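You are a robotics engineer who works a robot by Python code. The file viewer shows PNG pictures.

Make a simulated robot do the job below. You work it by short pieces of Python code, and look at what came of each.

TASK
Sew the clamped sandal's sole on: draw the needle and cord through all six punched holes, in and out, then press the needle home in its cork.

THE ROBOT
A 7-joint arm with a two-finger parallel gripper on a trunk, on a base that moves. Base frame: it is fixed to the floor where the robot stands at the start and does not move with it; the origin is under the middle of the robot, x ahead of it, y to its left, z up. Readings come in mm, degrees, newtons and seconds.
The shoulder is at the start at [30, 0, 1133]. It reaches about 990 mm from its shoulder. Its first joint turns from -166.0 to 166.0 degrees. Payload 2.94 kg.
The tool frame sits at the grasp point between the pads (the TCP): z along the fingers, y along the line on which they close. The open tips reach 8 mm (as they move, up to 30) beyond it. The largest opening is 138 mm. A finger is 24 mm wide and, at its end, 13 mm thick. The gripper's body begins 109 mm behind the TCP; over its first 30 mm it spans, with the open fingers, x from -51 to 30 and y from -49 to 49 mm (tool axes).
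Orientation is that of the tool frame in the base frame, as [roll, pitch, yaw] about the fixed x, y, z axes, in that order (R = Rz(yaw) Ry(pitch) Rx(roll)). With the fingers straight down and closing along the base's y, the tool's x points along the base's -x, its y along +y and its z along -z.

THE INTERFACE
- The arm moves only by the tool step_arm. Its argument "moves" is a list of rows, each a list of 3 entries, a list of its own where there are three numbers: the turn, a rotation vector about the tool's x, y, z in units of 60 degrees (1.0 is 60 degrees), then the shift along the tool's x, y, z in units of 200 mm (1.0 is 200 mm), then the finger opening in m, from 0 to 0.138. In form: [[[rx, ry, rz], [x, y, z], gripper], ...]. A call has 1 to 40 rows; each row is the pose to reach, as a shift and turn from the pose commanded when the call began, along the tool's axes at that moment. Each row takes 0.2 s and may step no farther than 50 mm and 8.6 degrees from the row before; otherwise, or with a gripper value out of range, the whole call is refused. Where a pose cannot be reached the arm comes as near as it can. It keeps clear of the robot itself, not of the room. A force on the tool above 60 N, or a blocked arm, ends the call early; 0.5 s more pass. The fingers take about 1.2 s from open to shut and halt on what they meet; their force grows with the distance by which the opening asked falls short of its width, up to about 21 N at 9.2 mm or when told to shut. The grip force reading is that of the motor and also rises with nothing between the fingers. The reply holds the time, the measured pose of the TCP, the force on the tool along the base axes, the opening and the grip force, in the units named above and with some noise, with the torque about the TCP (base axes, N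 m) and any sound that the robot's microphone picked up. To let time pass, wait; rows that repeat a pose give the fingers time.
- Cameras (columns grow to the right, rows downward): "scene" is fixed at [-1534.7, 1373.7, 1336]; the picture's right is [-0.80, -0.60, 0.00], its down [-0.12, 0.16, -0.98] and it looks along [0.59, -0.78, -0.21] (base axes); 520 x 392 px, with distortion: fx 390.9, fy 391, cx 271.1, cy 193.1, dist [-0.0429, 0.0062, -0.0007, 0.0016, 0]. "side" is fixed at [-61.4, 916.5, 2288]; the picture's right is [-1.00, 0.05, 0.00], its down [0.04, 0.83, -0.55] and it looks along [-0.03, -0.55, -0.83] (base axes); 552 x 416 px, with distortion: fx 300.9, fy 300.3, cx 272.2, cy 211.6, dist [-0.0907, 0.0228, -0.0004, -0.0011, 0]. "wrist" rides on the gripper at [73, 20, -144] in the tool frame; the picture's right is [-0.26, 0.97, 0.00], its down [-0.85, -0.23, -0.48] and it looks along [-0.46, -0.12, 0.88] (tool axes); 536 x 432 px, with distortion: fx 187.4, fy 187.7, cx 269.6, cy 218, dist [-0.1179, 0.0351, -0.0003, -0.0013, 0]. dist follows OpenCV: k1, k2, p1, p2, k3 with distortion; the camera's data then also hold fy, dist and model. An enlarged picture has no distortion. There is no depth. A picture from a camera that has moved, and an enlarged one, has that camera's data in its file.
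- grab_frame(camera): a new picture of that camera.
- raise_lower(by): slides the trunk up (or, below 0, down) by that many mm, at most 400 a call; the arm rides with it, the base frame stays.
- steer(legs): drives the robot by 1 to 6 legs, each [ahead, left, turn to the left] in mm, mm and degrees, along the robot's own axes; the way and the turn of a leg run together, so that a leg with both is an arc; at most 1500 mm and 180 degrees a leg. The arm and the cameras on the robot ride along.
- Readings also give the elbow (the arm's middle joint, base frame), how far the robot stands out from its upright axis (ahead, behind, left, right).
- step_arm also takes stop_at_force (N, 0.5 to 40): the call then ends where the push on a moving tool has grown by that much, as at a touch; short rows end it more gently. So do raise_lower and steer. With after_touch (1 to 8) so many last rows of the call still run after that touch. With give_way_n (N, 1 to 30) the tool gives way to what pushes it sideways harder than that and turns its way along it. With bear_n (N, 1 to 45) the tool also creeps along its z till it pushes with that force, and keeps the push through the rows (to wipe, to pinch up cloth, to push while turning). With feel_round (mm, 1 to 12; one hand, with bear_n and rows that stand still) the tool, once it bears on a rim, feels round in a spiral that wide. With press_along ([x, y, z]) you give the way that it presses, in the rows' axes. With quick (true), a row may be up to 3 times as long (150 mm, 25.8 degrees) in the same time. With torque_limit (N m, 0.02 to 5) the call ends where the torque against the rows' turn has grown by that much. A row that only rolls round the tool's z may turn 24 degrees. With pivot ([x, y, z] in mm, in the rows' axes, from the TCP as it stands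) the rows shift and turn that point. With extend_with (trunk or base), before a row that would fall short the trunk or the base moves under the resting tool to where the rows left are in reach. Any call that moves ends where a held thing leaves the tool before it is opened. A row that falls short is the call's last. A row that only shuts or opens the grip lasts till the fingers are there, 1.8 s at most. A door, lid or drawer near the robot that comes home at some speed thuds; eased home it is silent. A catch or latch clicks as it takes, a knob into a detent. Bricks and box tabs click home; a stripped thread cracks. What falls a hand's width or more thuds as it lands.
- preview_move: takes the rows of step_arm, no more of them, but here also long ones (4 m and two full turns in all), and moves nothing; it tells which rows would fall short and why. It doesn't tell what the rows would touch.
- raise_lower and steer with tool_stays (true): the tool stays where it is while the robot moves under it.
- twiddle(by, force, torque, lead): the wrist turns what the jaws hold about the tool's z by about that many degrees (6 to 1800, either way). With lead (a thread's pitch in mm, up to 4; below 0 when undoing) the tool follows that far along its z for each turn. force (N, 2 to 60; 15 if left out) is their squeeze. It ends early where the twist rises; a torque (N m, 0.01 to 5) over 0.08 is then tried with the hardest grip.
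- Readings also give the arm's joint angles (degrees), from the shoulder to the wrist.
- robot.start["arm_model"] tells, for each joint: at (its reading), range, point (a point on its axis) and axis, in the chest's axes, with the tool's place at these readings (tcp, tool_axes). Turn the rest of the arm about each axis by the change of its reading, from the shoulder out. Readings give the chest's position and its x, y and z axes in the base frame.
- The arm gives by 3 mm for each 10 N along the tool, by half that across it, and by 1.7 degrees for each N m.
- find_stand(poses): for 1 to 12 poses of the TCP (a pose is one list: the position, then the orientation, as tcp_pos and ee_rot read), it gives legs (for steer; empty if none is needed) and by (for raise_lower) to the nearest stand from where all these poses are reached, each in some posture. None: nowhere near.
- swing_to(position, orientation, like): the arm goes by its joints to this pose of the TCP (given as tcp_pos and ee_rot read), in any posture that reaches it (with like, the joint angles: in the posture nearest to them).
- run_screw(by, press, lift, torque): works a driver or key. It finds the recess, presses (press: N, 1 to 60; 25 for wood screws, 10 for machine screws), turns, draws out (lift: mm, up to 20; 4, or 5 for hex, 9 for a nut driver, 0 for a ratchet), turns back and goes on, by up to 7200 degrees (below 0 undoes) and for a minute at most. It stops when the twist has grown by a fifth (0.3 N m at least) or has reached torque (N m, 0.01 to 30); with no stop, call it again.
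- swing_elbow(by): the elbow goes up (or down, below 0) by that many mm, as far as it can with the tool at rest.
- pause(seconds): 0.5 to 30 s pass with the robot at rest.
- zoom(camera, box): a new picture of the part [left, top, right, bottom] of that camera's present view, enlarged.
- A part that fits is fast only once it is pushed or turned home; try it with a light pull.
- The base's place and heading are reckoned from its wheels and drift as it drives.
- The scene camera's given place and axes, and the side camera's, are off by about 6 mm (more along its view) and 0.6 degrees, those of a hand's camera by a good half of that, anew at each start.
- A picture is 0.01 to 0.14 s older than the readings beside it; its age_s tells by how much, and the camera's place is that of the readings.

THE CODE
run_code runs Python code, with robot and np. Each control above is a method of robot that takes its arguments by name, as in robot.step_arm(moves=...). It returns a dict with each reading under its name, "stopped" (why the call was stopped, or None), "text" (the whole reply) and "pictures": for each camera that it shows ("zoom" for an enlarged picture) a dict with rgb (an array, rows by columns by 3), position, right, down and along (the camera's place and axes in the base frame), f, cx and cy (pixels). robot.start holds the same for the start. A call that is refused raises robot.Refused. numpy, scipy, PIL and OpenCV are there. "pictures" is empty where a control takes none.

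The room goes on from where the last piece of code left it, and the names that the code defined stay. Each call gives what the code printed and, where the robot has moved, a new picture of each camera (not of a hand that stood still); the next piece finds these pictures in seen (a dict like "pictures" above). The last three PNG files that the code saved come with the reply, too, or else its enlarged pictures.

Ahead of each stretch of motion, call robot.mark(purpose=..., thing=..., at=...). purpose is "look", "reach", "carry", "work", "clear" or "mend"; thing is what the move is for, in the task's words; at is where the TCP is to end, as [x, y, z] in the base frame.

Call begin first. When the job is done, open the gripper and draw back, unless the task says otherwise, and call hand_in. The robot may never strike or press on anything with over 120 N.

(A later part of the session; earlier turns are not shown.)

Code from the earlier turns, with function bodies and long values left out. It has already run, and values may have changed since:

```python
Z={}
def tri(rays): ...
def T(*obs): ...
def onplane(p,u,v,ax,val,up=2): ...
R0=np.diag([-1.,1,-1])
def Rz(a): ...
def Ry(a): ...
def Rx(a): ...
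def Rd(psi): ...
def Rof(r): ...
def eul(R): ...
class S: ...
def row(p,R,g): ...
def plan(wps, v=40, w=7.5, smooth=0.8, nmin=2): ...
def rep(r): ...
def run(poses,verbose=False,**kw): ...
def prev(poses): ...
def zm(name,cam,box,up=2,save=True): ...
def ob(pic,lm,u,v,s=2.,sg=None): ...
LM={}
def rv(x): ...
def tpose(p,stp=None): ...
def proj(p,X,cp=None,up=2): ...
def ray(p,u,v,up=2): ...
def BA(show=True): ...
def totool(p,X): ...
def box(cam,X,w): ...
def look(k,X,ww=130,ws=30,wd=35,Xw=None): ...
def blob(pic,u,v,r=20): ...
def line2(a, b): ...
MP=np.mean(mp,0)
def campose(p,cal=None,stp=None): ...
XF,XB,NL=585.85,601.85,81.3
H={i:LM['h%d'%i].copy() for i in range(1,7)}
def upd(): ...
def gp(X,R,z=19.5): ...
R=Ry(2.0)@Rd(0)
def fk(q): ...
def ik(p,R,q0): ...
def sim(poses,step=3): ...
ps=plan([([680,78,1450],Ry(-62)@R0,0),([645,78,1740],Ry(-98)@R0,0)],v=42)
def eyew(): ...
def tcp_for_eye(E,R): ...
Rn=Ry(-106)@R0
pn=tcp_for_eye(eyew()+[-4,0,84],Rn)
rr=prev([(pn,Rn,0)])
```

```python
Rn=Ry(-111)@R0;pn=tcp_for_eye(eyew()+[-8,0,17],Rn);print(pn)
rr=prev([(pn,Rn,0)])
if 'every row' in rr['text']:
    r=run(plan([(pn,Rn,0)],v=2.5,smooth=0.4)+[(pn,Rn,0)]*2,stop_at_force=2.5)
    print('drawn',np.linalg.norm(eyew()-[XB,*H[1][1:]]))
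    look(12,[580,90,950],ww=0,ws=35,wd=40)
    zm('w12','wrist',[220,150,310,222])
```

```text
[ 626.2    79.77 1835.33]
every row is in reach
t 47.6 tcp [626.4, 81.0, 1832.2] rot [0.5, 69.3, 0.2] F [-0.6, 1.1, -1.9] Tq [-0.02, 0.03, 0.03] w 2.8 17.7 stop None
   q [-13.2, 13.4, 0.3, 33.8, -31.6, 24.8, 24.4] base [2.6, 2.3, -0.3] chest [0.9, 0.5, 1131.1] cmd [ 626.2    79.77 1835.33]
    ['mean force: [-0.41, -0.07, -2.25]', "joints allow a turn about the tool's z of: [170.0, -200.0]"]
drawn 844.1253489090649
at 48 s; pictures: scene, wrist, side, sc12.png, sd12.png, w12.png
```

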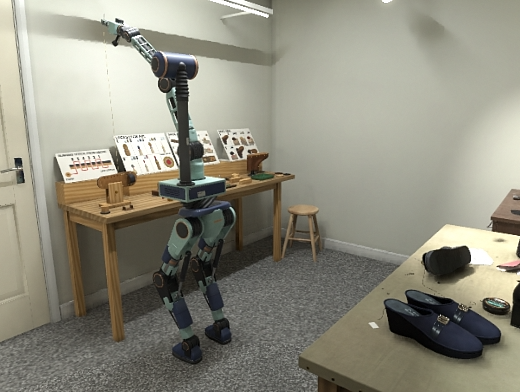

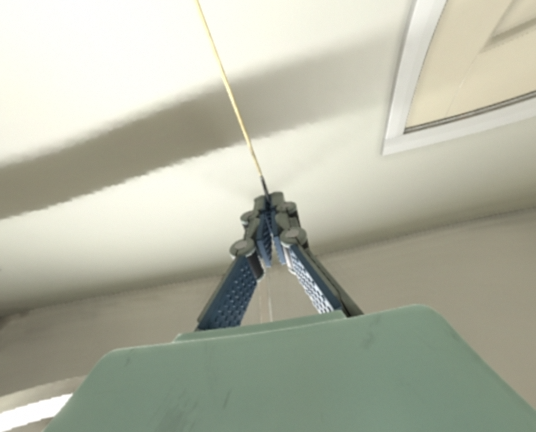

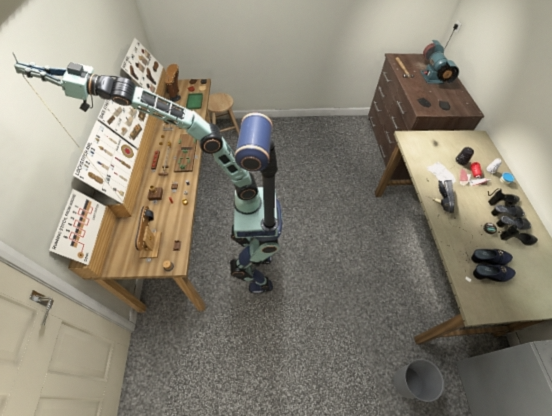

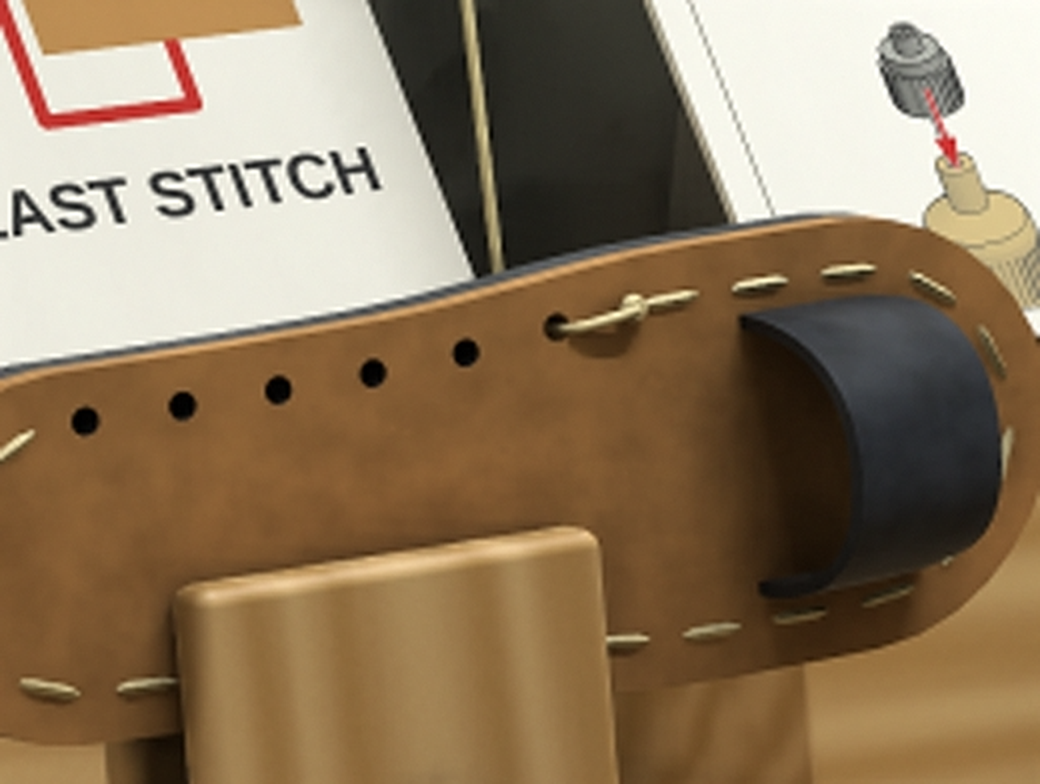

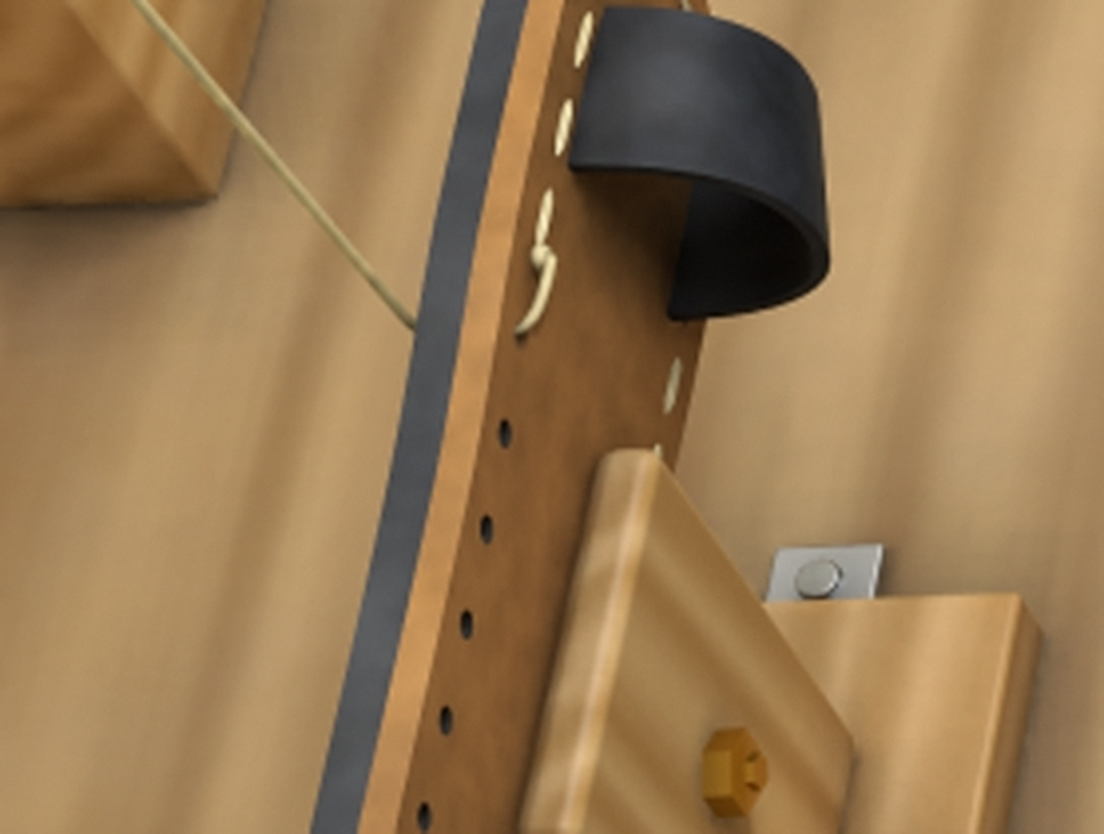

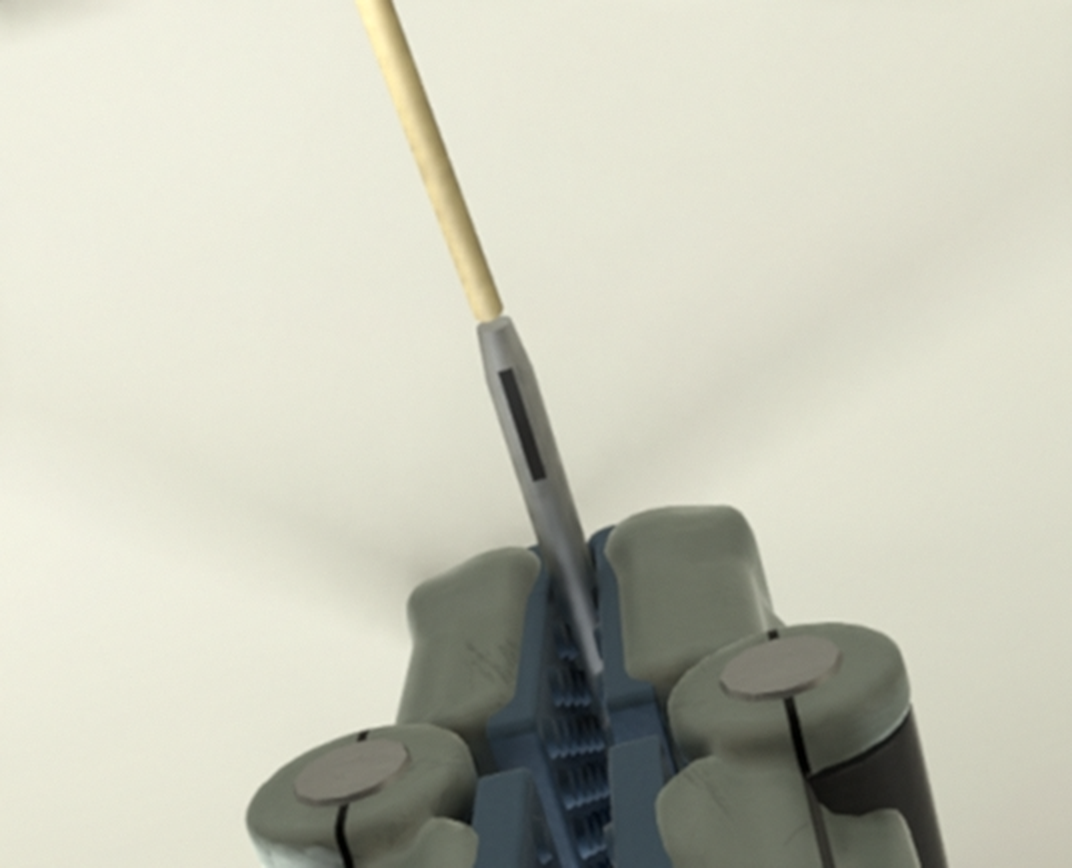

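```python
def npitch(): d=S.tip-S.eye;return np.degrees(np.arctan2(d[2],-d[0]))
def Rins(psi): return Rz(psi)@Ry(-npitch())@R0
def tcp_for_tip(X,R): return np.array(X,float)-R@S.tip
R2=Rins(179.5);p2=tcp_for_tip([XB+20,H[2][1],H[2][2]+12],R2);print(npitch(),p2)
wp=[([650,80,1720],Ry(-96)@R0,0),([685,85,1450],Ry(-62)@R0,0),([690,105,1260],Ry(-38)@Rd(40),0),([680,115,1090],Ry(-14)@Rd(115),0),(p2+[0,3,25],Ry(4)@Rd(170),0),(p2,R2,0,15)]
ps=plan(wp,v=45,w=8);print(len(ps));sim(ps,4)
rr=prev(wp)
if 'every row' in rr['text'] and len(ps)<=44:
    robot.mark(purpose='carry',thing='needle to hole 2',at=p2.tolist())
    r=run(ps)
    look(13,[635,100,975],ww=150,ws=35,wd=45,Xw=[640,100,965])
```

```text
7.807954535678067 [670.86  97.71 989.08]
37
[ 627.   80. 1832.] [-13.  14.   1.  34. -31.  25.  23.] 0.0
[ 654.   81. 1689.] [-12.   5.   1.  57. -28.  28.  25.] 0.0
[ 677.   84. 1514.] [-11.   6.   1.  70. -20.  36.  20.] 0.0
[ 687.   94. 1368.] [ -7.  11.   5.  75. -11.  43.  -3.] 0.0
[ 689.  105. 1250.] [ -4.  20.  10.  74. -12.  50. -28.] 0.0
[ 685.  110. 1181.] [  2.  27.  17.  72. -11.  55. -60.] 0.0
[ 681.  114. 1112.] [  2.  36.  21.  67. -16.  63. -86.] 0.0
[ 677.  110. 1062.] [   4.   45.   27.   60.  -20.   72. -116.] 0.0
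[ 672.  102. 1020.] [   3.   56.   31.   46.  -24.   85. -147.] 0.0
[671.  98. 989.] [   1.   64.   32.   37.  -26.   92. -163.] 0.0
every row is in reach
t 55.5 tcp [670.4, 98.1, 989.1] rot [179.9, 7.8, -0.5] F [0.7, -0.2, 0.9] Tq [0.01, -0.01, -0.01] w 2.8 17.6 stop None
   q [1.5, 64.2, 32.8, 36.2, -27.1, 91.9, -162.2] base [2.6, 2.3, -0.3] chest [0.2, 0.3, 1132.1] cmd [670.86  97.71 989.08]
    ["joints allow a turn about the tool's z of: [350.0, -10.0]"]
at 56 s; pictures: scene, wrist, side, w13.png, sc13.png, sd13.png
```

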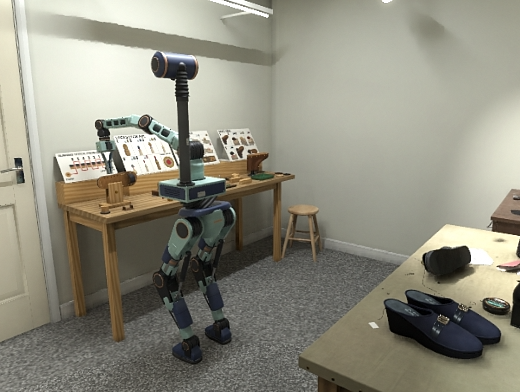

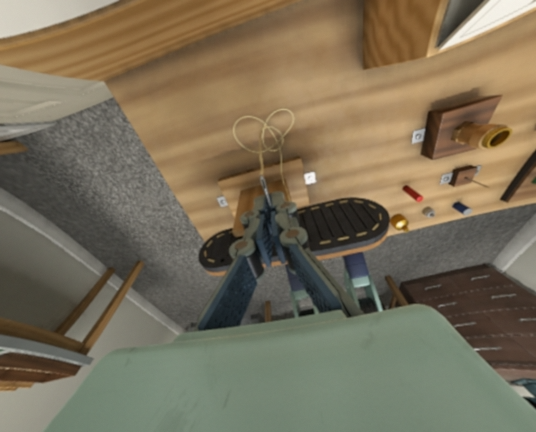

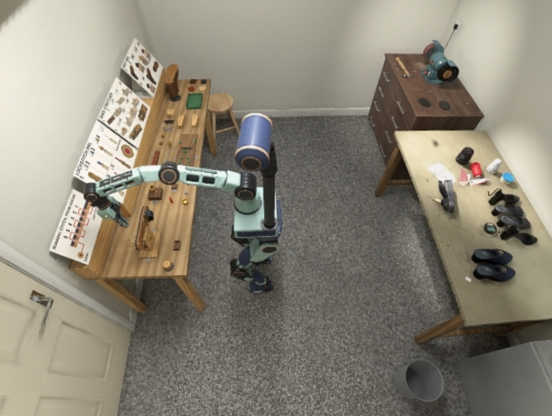

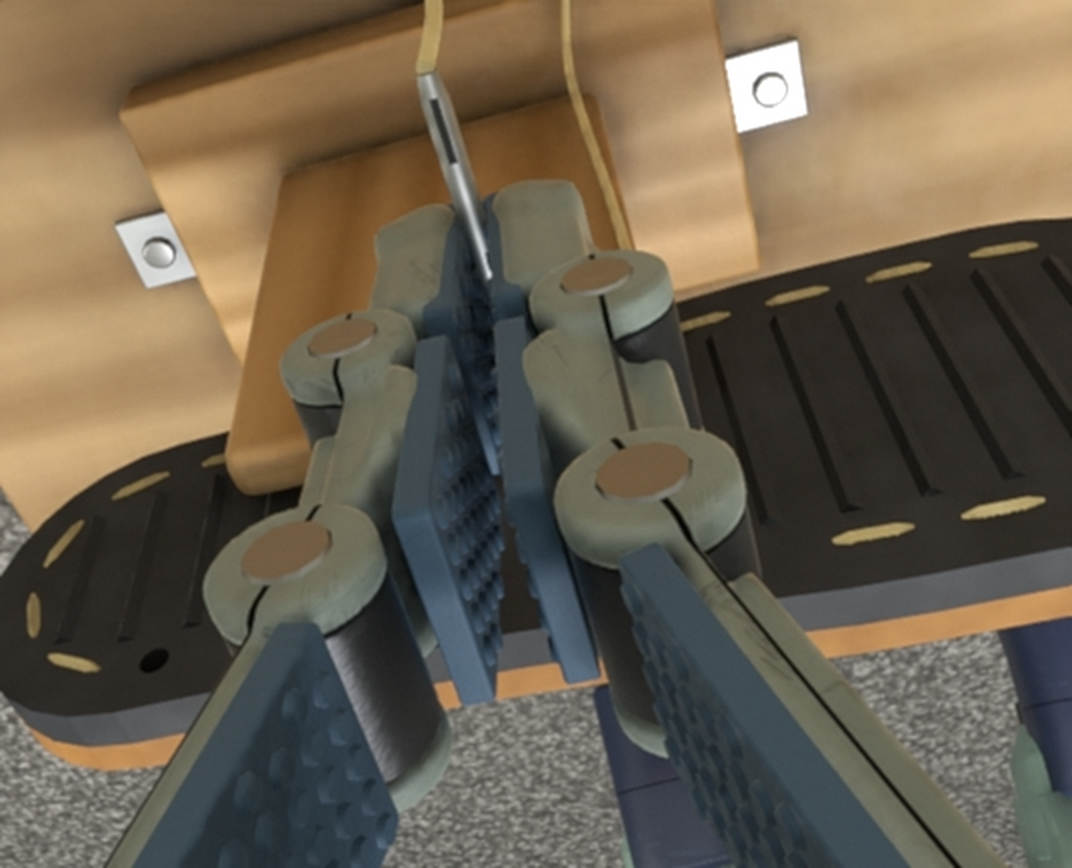

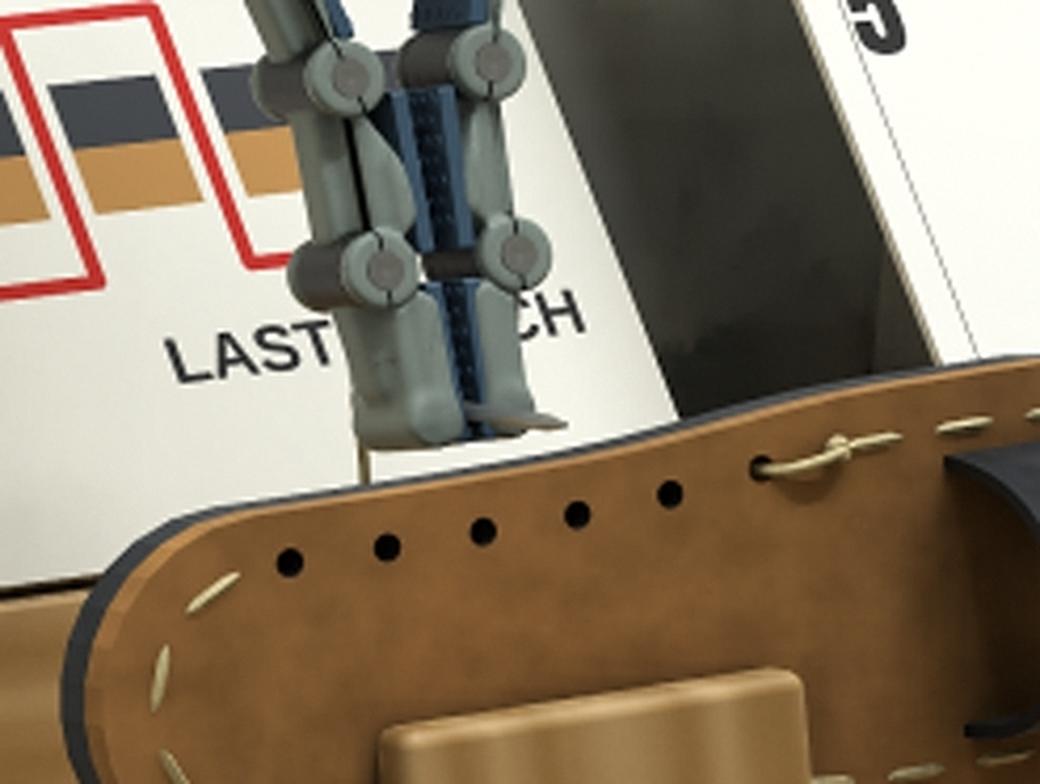

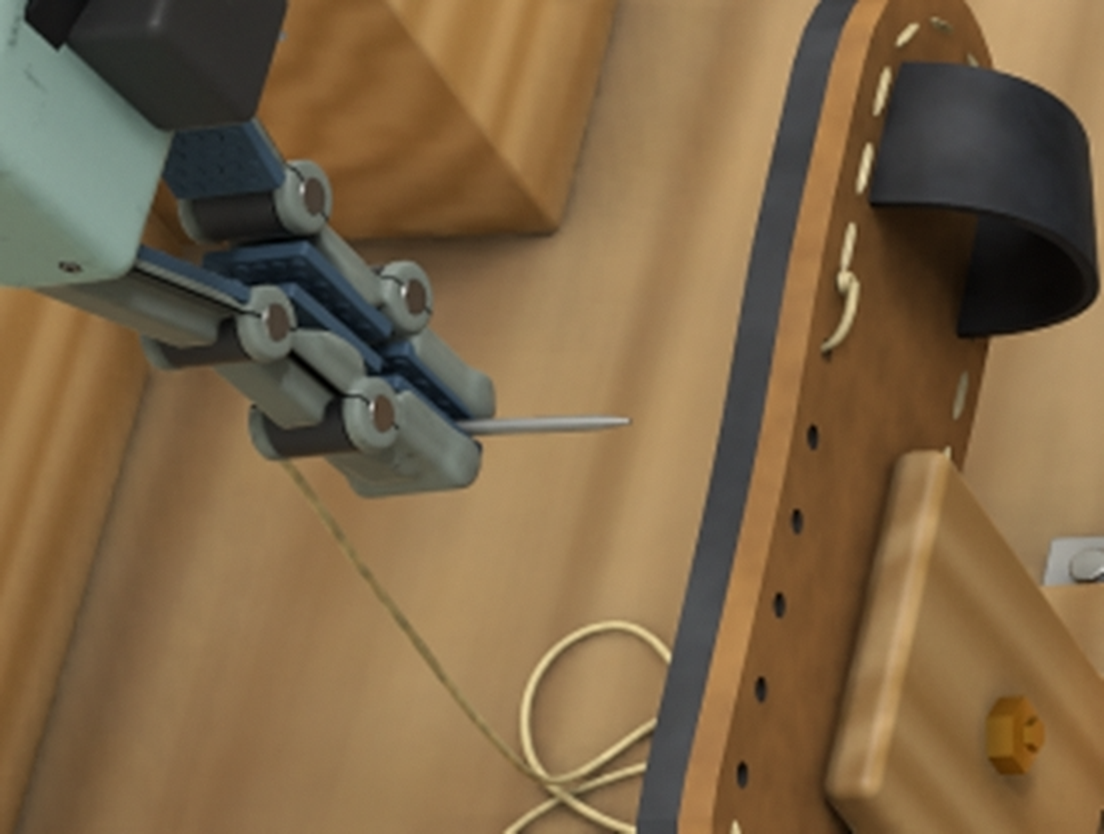

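```python
def locoff(pic,hl):
    ds=[]
    for i in hl:
        uv=proj(Z[pic],H[i])
        try: ds.append(np.array(blob(pic,*uv,r=24))-uv)
        except Exception as e: pass
    return np.median(ds,0) if ds else np.zeros(2)
def meas(k,a,b,hl):
    oa,ob_=locoff('sc%d'%k,hl),locoff('sd%d'%k,hl)
    X,e=T(('sc%d'%k,*(np.array(a)-oa)),('sd%d'%k,*(np.array(b)-ob_)));print('off',oa,ob_,'X',X,e,'tool',totool(Z['sc%d'%k],X));return X
X=meas(13,(569,425),(632,421),[2,3,4,5,6])
print('dir',np.degrees(line2(('sc13',(569,425),(470,411)),('sd13',(632,421),(462,428)))))
print('h6 back',proj(Z['w13'],[XB,*H[6][1:]]),onplane(Z['w13'],154,660,0,XB),H[6])
print('eye',proj(Z['w13'],eyew()),(427,73))
for lm,sg,a,b in(('T_d3',(-1,-1),(385,269),(381,412)),('T_d3',(-1,1),(520,254),(415,297)),('T_m3',(-1,-1),(350,78),(277,324)),('T_m3',(-1,1),(491,62),(313,197))):
    meas(13,a,b,[2,3,4,5,6]);print('   ',LM[lm]*[*sg,1])
```

```text
off [0.46 0.06] [-0.84 -0.8 ] X [621.09  98.94 969.58] [0.3, 0.3] tool [-46.21  -0.46  26.04]
dir [57.28 -0.6  -1.11]
h6 back [149.74 655.48] [601.85 180.51 957.2 ] [585.93 181.61 955.83]
eye [424.37  61.91] (427, 73)
off [0.46 0.06] [-0.84 -0.8 ] X [ 659.83  113.7  1000.51] [0.0, 0.0] tool [-12.16 -15.49  -9.88]
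    [-13.23 -14.82  -9.51]
off [0.46 0.06] [-0.84 -0.8 ] X [ 659.22   84.08 1000.22] [0.3, 0.3] tool [-12.46  14.13  -9.49]
    [-13.23  14.82  -9.51]
off [0.46 0.06] [-0.84 -0.8 ] X [ 664.63  115.21 1039.96] [0.3, 0.3] tool [-12.76 -16.97 -49.61]
    [-13.26 -15.79 -49.54]
off [0.46 0.06] [-0.84 -0.8 ] X [ 664.45   83.68 1040.16] [0.1, 0.1] tool [-12.7   14.56 -49.77]
    [-13.26  15.79 -49.54]
at 56 s; pictures: none, as the robot has not moved
```

```python
def insert(i,X,gap=1.0,R=None,f=5):
    sg=1 if i%2 else -1;face=XF if i%2 else XB
    t,Rm=np.array(S.last['tcp_pos']),Rof(S.last);S.tip=Rm.T@(X-t)
    R=S.R if R is None else R
    pa=tcp_for_tip([face-sg*7,H[i][1],H[i][2]],R)
    lead=max(sg*(R@[-12,0,29.])[0],sg*(R@[-12,0,6.])[0])
    pb=pa.copy();pb[0]=face-sg*(lead+gap);print(pa,pb,'tip ends',pb+R@S.tip)
    robot.mark(purpose='work',thing='needle through hole %d'%i,at=pb.tolist())
    return run(plan([(pa,R,0),(pb,R,0)],v=5,smooth=0.35),stop_at_force=f)
r=insert(2,X)
look(14,[595,100,965],ww=0,ws=35,wd=40)
```

```text
[658.17  97.57 978.23] [618.68  97.57 978.23] tip ends [569.36  98.46 958.71]
t 58.7 tcp [617.7, 97.7, 977.5] rot [179.9, 7.8, -0.5] F [-0.7, -0.6, 0.3] Tq [0.02, -0.01, 0.01] w 2.8 18.0 stop None
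   q [8.1, 53.0, 34.3, 62.4, -25.1, 79.3, -156.6] base [2.6, 2.3, -0.3] chest [0.1, 0.4, 1132.1] cmd [618.68  97.57 978.23]
    ["joints allow a turn about the tool's z of: [360.0, -20.0]"]
at 59 s; pictures: scene, wrist, side, sc14.png, sd14.png
```

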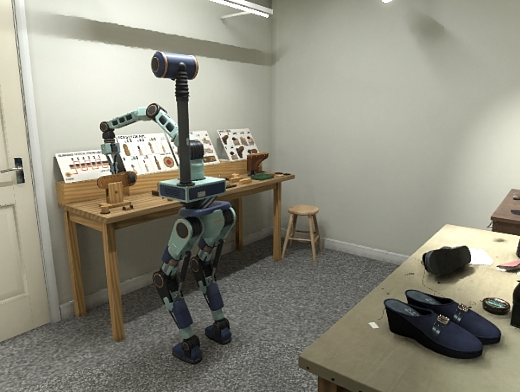

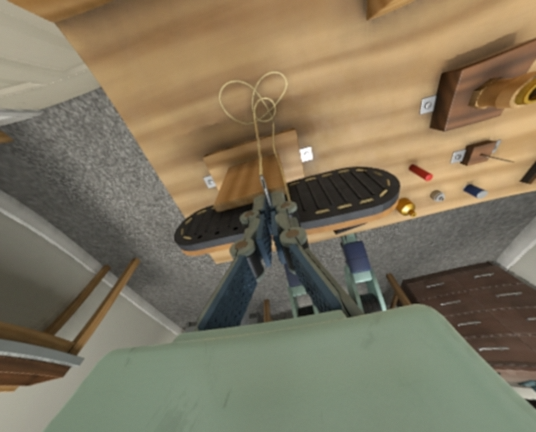

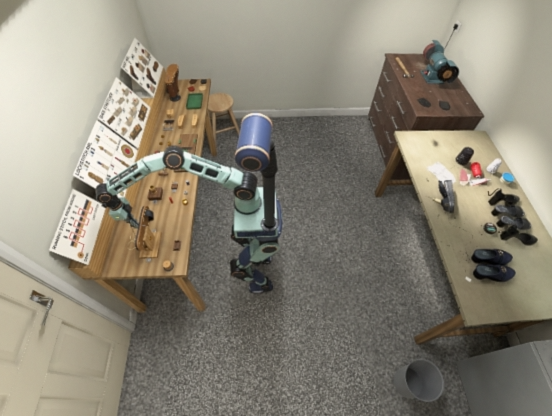

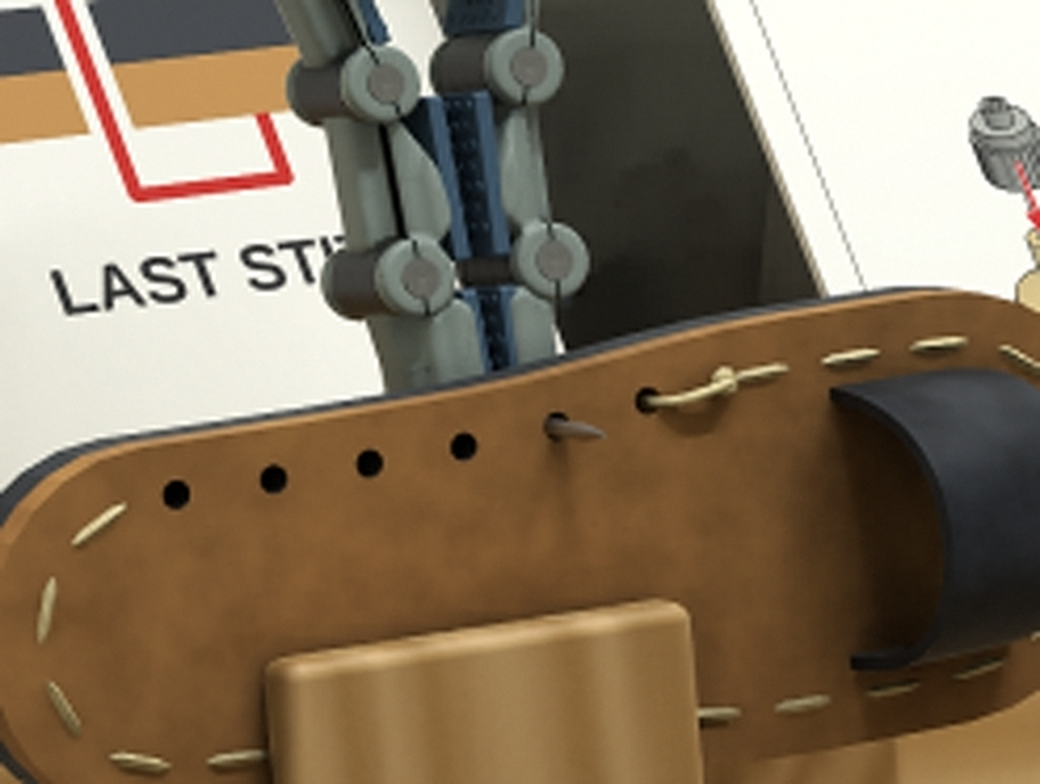

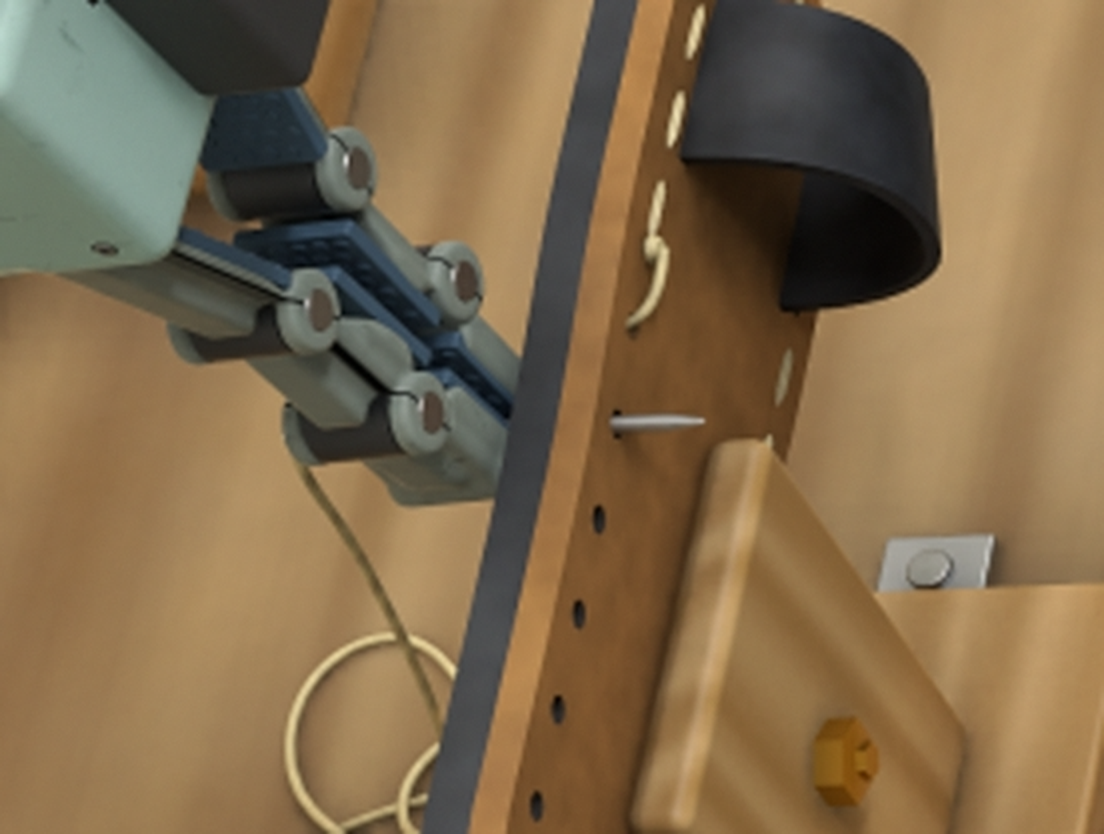

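```python
def cross(i):
    sg=1 if i%2 else -1;out=XB if i%2 else XF;Rn=Rd(0 if i%2 else 180);y,z=H[i][1:]
    robot.mark(purpose='clear',thing='needle in hole %d'%i,at=S.p.tolist())
    r=run([(S.p,S.R,14)])
    robot.mark(purpose='reach',thing='needle tip out of hole %d'%i,at=[out+sg*13.5,y,z+19.5])
    return run(plan([([S.p[0]-sg*4,y,z+40],S.R,14),([S.p[0]-sg*2,y,z+55],S.R,14),([out+sg*15,y,z+55],Rn,14),([out+sg*14.5,y,z+42],Rn,14)],v=18,smooth=0.45))
r=cross(2)
look(15,[590,100,965],ww=120,ws=35,wd=40,Xw=[600,98,958])
```

```text
t 59.4 tcp [617.9, 97.7, 977.6] rot [179.9, 7.9, -0.5] F [0.9, -0.2, -0.8] Tq [0.0, 0.01, 0.02] w 13.9 0.0 stop None
   q [8.1, 53.1, 34.3, 62.3, -25.1, 79.4, -156.7] base [2.6, 2.3, -0.3] chest [0.2, 0.4, 1132.1] cmd [618.68  97.57 978.23]
    ['mean force: [-0.17, -0.28, -0.45]', "joints allow a turn about the tool's z of: [360.0, -20.0]"]
t 61.5 tcp [570.8, 99.1, 998.1] rot [179.8, 0.0, -0.2] F [0.3, 1.0, 0.0] Tq [0.02, 0.01, 0.01] w 13.9 0.0 stop None
   q [13.9, 38.5, 36.5, 85.5, -24.4, 64.1, -152.4] base [2.6, 2.3, -0.3] chest [0.3, 0.4, 1132.1] cmd [ 571.35   98.46 1000.71]
    ["joints allow a turn about the tool's z of: [360.0, -40.0]"]
at 61 s; pictures: scene, wrist, side, w15.png, sc15.png, sd15.png
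```

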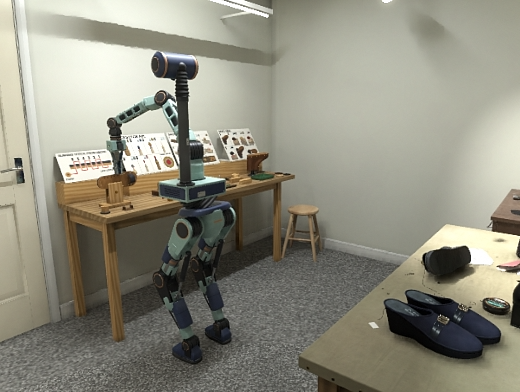

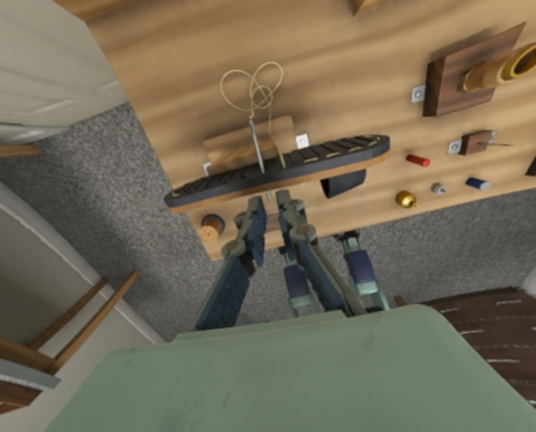

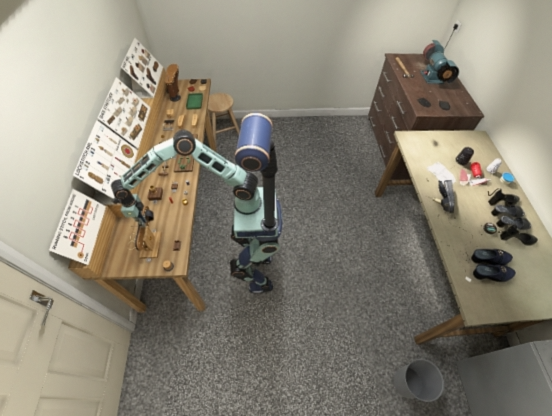

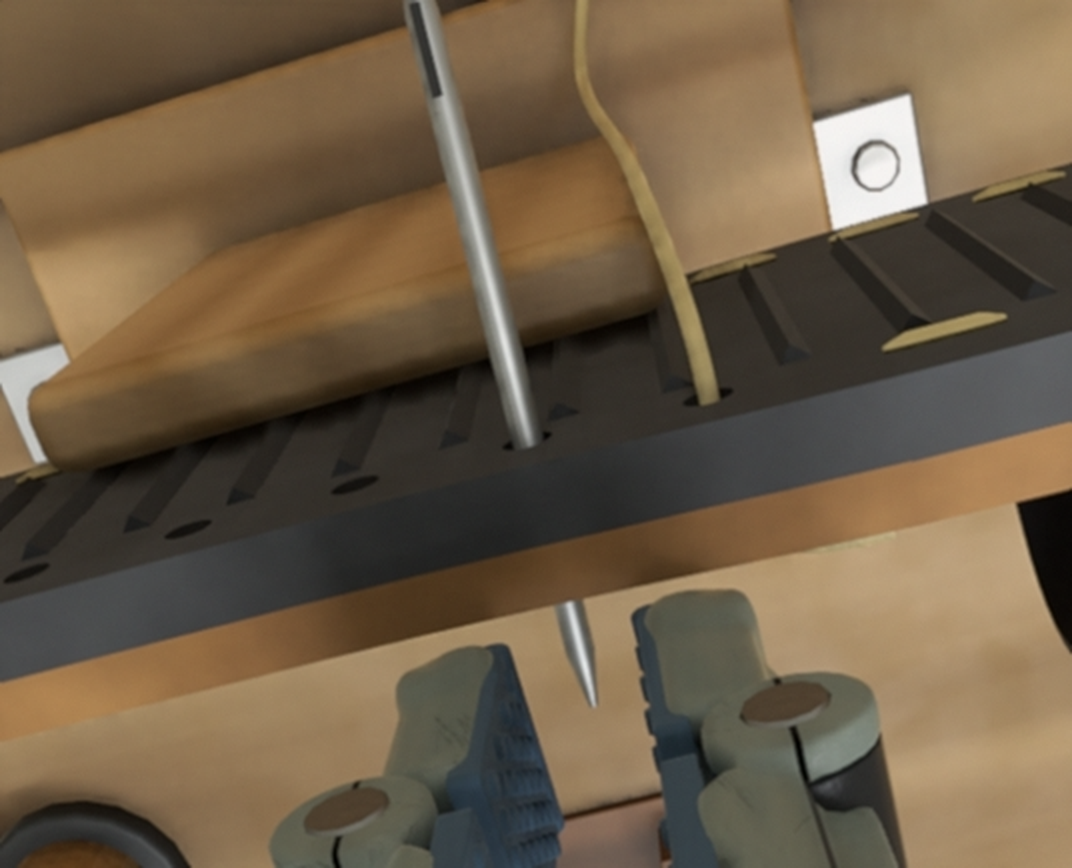

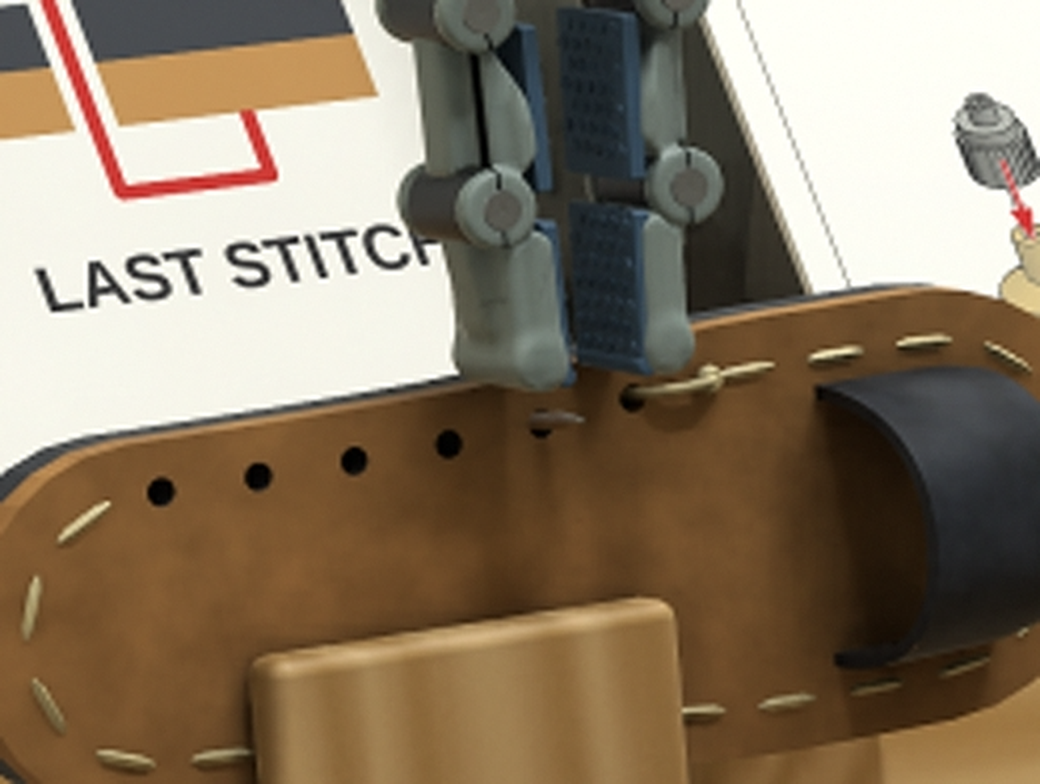

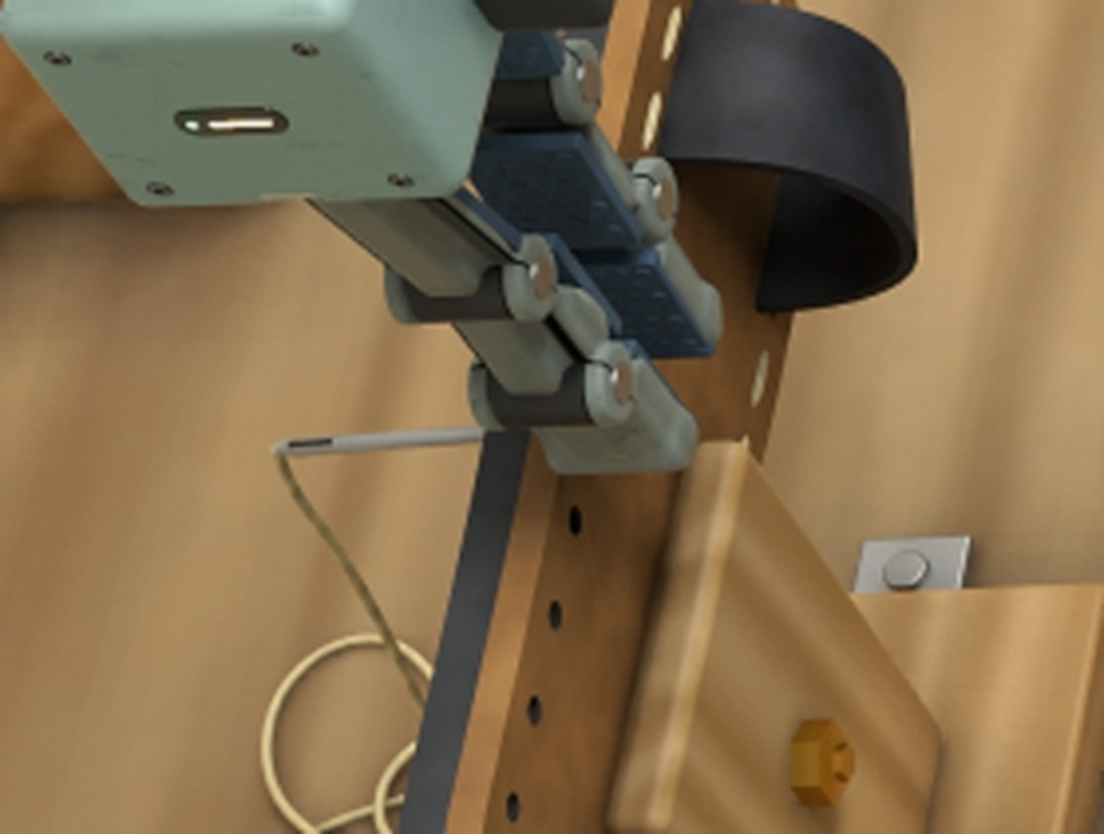

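```python
p=Z['w15'];print('cam-derived tcp',p['position']-p['R']@MP,p['tcp'])
for i,uv in ((1,(708,397)),(2,(527,441)),(3,(355,485)),(4,(188,529)),(5,(27,573))):
    print(i,proj(p,[XB,*H[i][1:]]),uv,onplane(p,*uv,2,H[i][2]),H[i])
print(T(('w15',595,708),('sc15',586,421)))
print(onplane(Z['sc15'],586,421,1,H[2][1]),onplane(Z['sd15'],277,446,1,H[2][1]))
```

```text
cam-derived tcp [569.62  96.84 999.72] [570.8  99.1 998.1]
1 [711.54 390.57] (708, 397) [601.28  78.14 961.28] [585.85  77.61 961.28]
2 [528.76 435.28] (527, 441) [601.28  98.83 958.71] [585.81  98.46 958.71]
3 [354.94 480.09] (355, 485) [601.31 119.44 957.21] [585.88 119.25 957.21]
4 [186.72 525.25] (188, 529) [601.39 140.09 956.56] [585.85 140.06 956.56]
5 [ 23.91 569.49] (27, 573) [601.35 160.65 956.15] [585.87 160.82 956.15]
(array([568.42,  99.37, 960.98]), [0.5, 0.5])
[569.    98.46 960.89] [648.53  98.46 955.32]
at 61 s; pictures: none, as the robot has not moved
```

```python
def grab_and_slide(i,tip,tilt,out_left=2.0,droop=7):
    sg=1 if i%2 else -1;out=XB if i%2 else XF;ent=XF if i%2 else XB;psi=0 if i%2 else 180;Rn=Rd(psi);y,z=H[i][1:]
    tip=np.array(tip,float);d=np.array([sg*np.cos(np.radians(tilt)),0,np.sin(np.radians(tilt))])
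    gx=out+sg*13.4;G=tip+d*(gx-tip[0])/d[0];G[1]=(y+tip[1])/2
    p1=gp(G,Rn);dist=(ent-sg*out_left-(tip-d*NL)[0])*sg;print('grip',p1,'pull',dist)
    robot.mark(purpose='reach',thing='needle tip out of hole %d'%i,at=p1.tolist())
    r=run(plan([(p1,Rn,14)],v=5,smooth=0.3),stop_at_force=4);assert not r['stopped']
    r=run([(p1,Rn,0)]);assert r['grip_width']>1.5
    p2=p1+d*dist
    robot.mark(purpose='work',thing='draw needle through hole %d'%i,at=p2.tolist())
    r=run(plan([(p2,Rn,0)],v=10,smooth=0.45));assert not r['stopped']
    return r
def slide_back(i,droop=7):
    sg=1 if i%2 else -1;out=XB if i%2 else XF;psi=0 if i%2 else 180;y,z=H[i][1:]
    Rg=Rz(psi)@Ry(droop)@R0;p3=gp([out+sg*14.6,y,z-3.0],Rg)
    robot.mark(purpose='reach',thing='needle, nearer its eye',at=p3.tolist())
    r=run([(S.p,S.R,14)])
    return run(plan([(p3,Rg,14)],v=11,smooth=0.5))
r=grab_and_slide(2,[568.7,98.8,960.9],4)
look(16,[580,100,965],ww=120,ws=0,wd=40,Xw=[580,98,958])
```

```text
grip [572.45  98.63 980.14] pull 45.95195728612373
t 63.0 tcp [572.6, 98.7, 979.8] rot [179.8, 0.1, -0.2] F [0.4, 0.9, 0.7] Tq [0.0, 0.03, 0.04] w 13.9 0.1 stop None
   q [13.4, 40.1, 35.8, 86.3, -25.4, 61.9, -151.7] base [2.6, 2.3, -0.3] chest [0.3, 0.4, 1132.1] cmd [572.45  98.63 980.14]
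    ["joints allow a turn about the tool's z of: [360.0, -40.0]"]
t 63.6 tcp [572.6, 98.5, 979.8] rot [179.8, 0.1, -0.2] F [0.8, -0.2, -0.5] Tq [-0.01, -0.03, -0.01] w 2.8 17.7 stop None
   q [13.4, 40.1, 35.8, 86.3, -25.4, 61.9, -151.7] base [2.6, 2.3, -0.3] chest [0.2, 0.4, 1132.1] cmd [572.45  98.63 980.14]
    ['mean force: [0.21, -0.05, 0.13]', "joints allow a turn about the tool's z of: [360.0, -40.0]"]
t 65.3 tcp [527.8, 99.1, 982.8] rot [179.8, 0.0, -0.2] F [0.5, -0.2, -0.5] Tq [-0.03, 0.06, -0.05] w 2.8 17.6 stop None
   q [16.1, 33.6, 37.4, 97.0, -23.7, 57.6, -150.1] base [2.6, 2.3, -0.3] chest [0.3, 0.3, 1132.1] cmd [526.61  98.63 983.34]
    ["joints allow a turn about the tool's z of: [360.0, -50.0]"]
at 66 s; pictures: scene, wrist, side, w16.png, sd16.png
```

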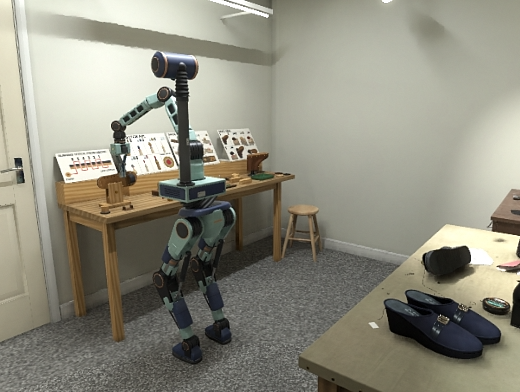

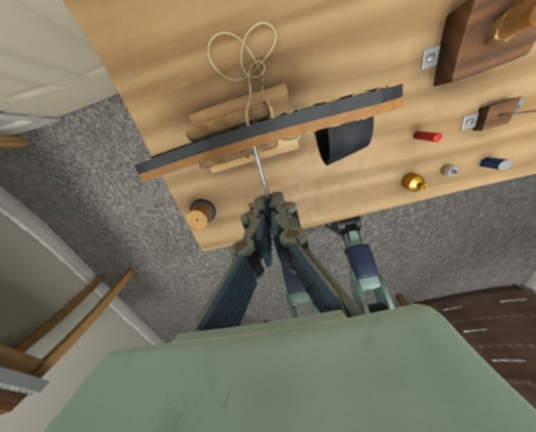

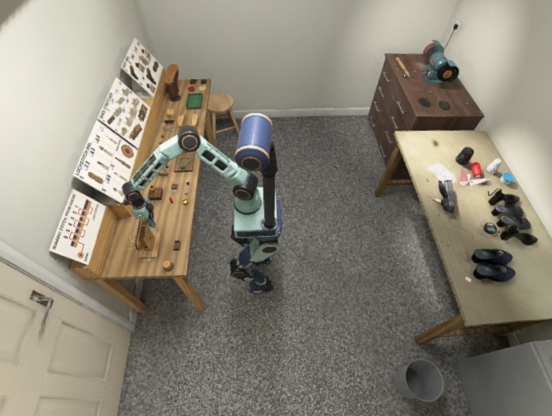

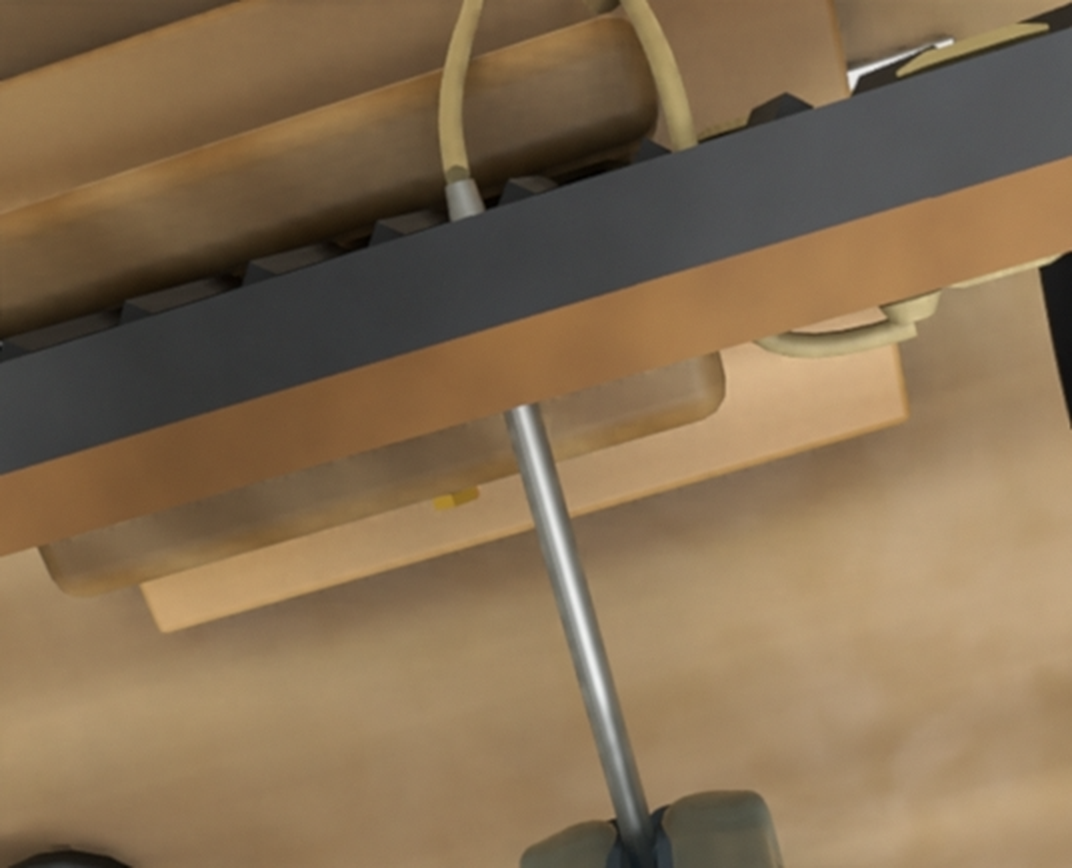

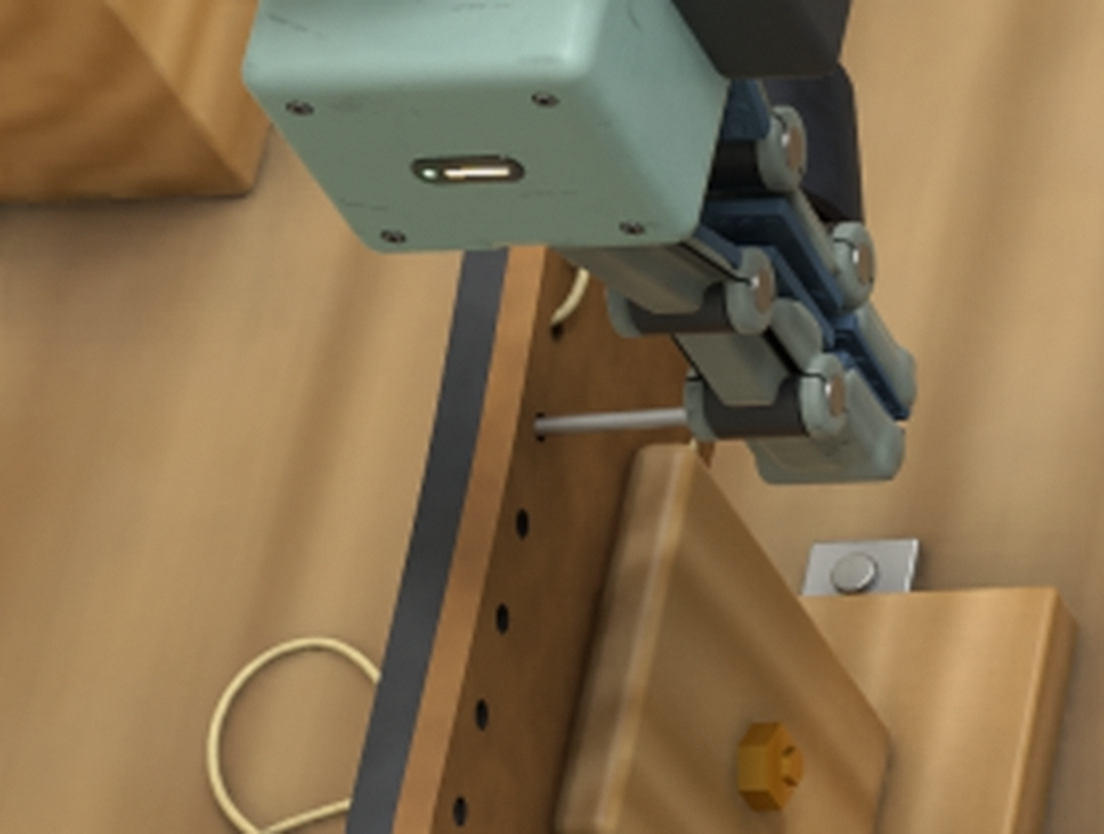

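```python
r=slide_back(2)
look(17,[560,100,960],ww=130,ws=35,wd=40,Xw=[572,98,958])
```

```text
t 66.3 tcp [527.7, 99.4, 982.9] rot [179.9, 0.1, 0.2] F [0.2, -0.5, 0.2] Tq [-0.01, 0.02, 0.0] w 14.0 0.2 stop None
   q [16.2, 33.7, 37.5, 96.9, -23.7, 57.7, -150.5] base [2.6, 2.3, -0.3] chest [0.2, 0.4, 1132.1] cmd [526.61  98.63 983.34]
    ['mean force: [-0.03, -0.09, 0.06]', "joints allow a turn about the tool's z of: [360.0, -50.0]"]
t 68.0 tcp [569.2, 99.4, 974.0] rot [179.9, -6.9, 0.1] F [0.1, -0.1, 0.0] Tq [-0.01, -0.01, -0.02] w 14.0 0.0 stop None
   q [14.6, 35.3, 35.4, 95.6, -27.9, 50.8, -148.5] base [2.6, 2.3, -0.3] chest [0.1, 0.4, 1132.1] cmd [568.87  98.46 975.07]
    ["joints allow a turn about the tool's z of: [360.0, -50.0]"]
at 68 s; pictures: scene, wrist, side, w17.png, sc17.png, sd17.png
```

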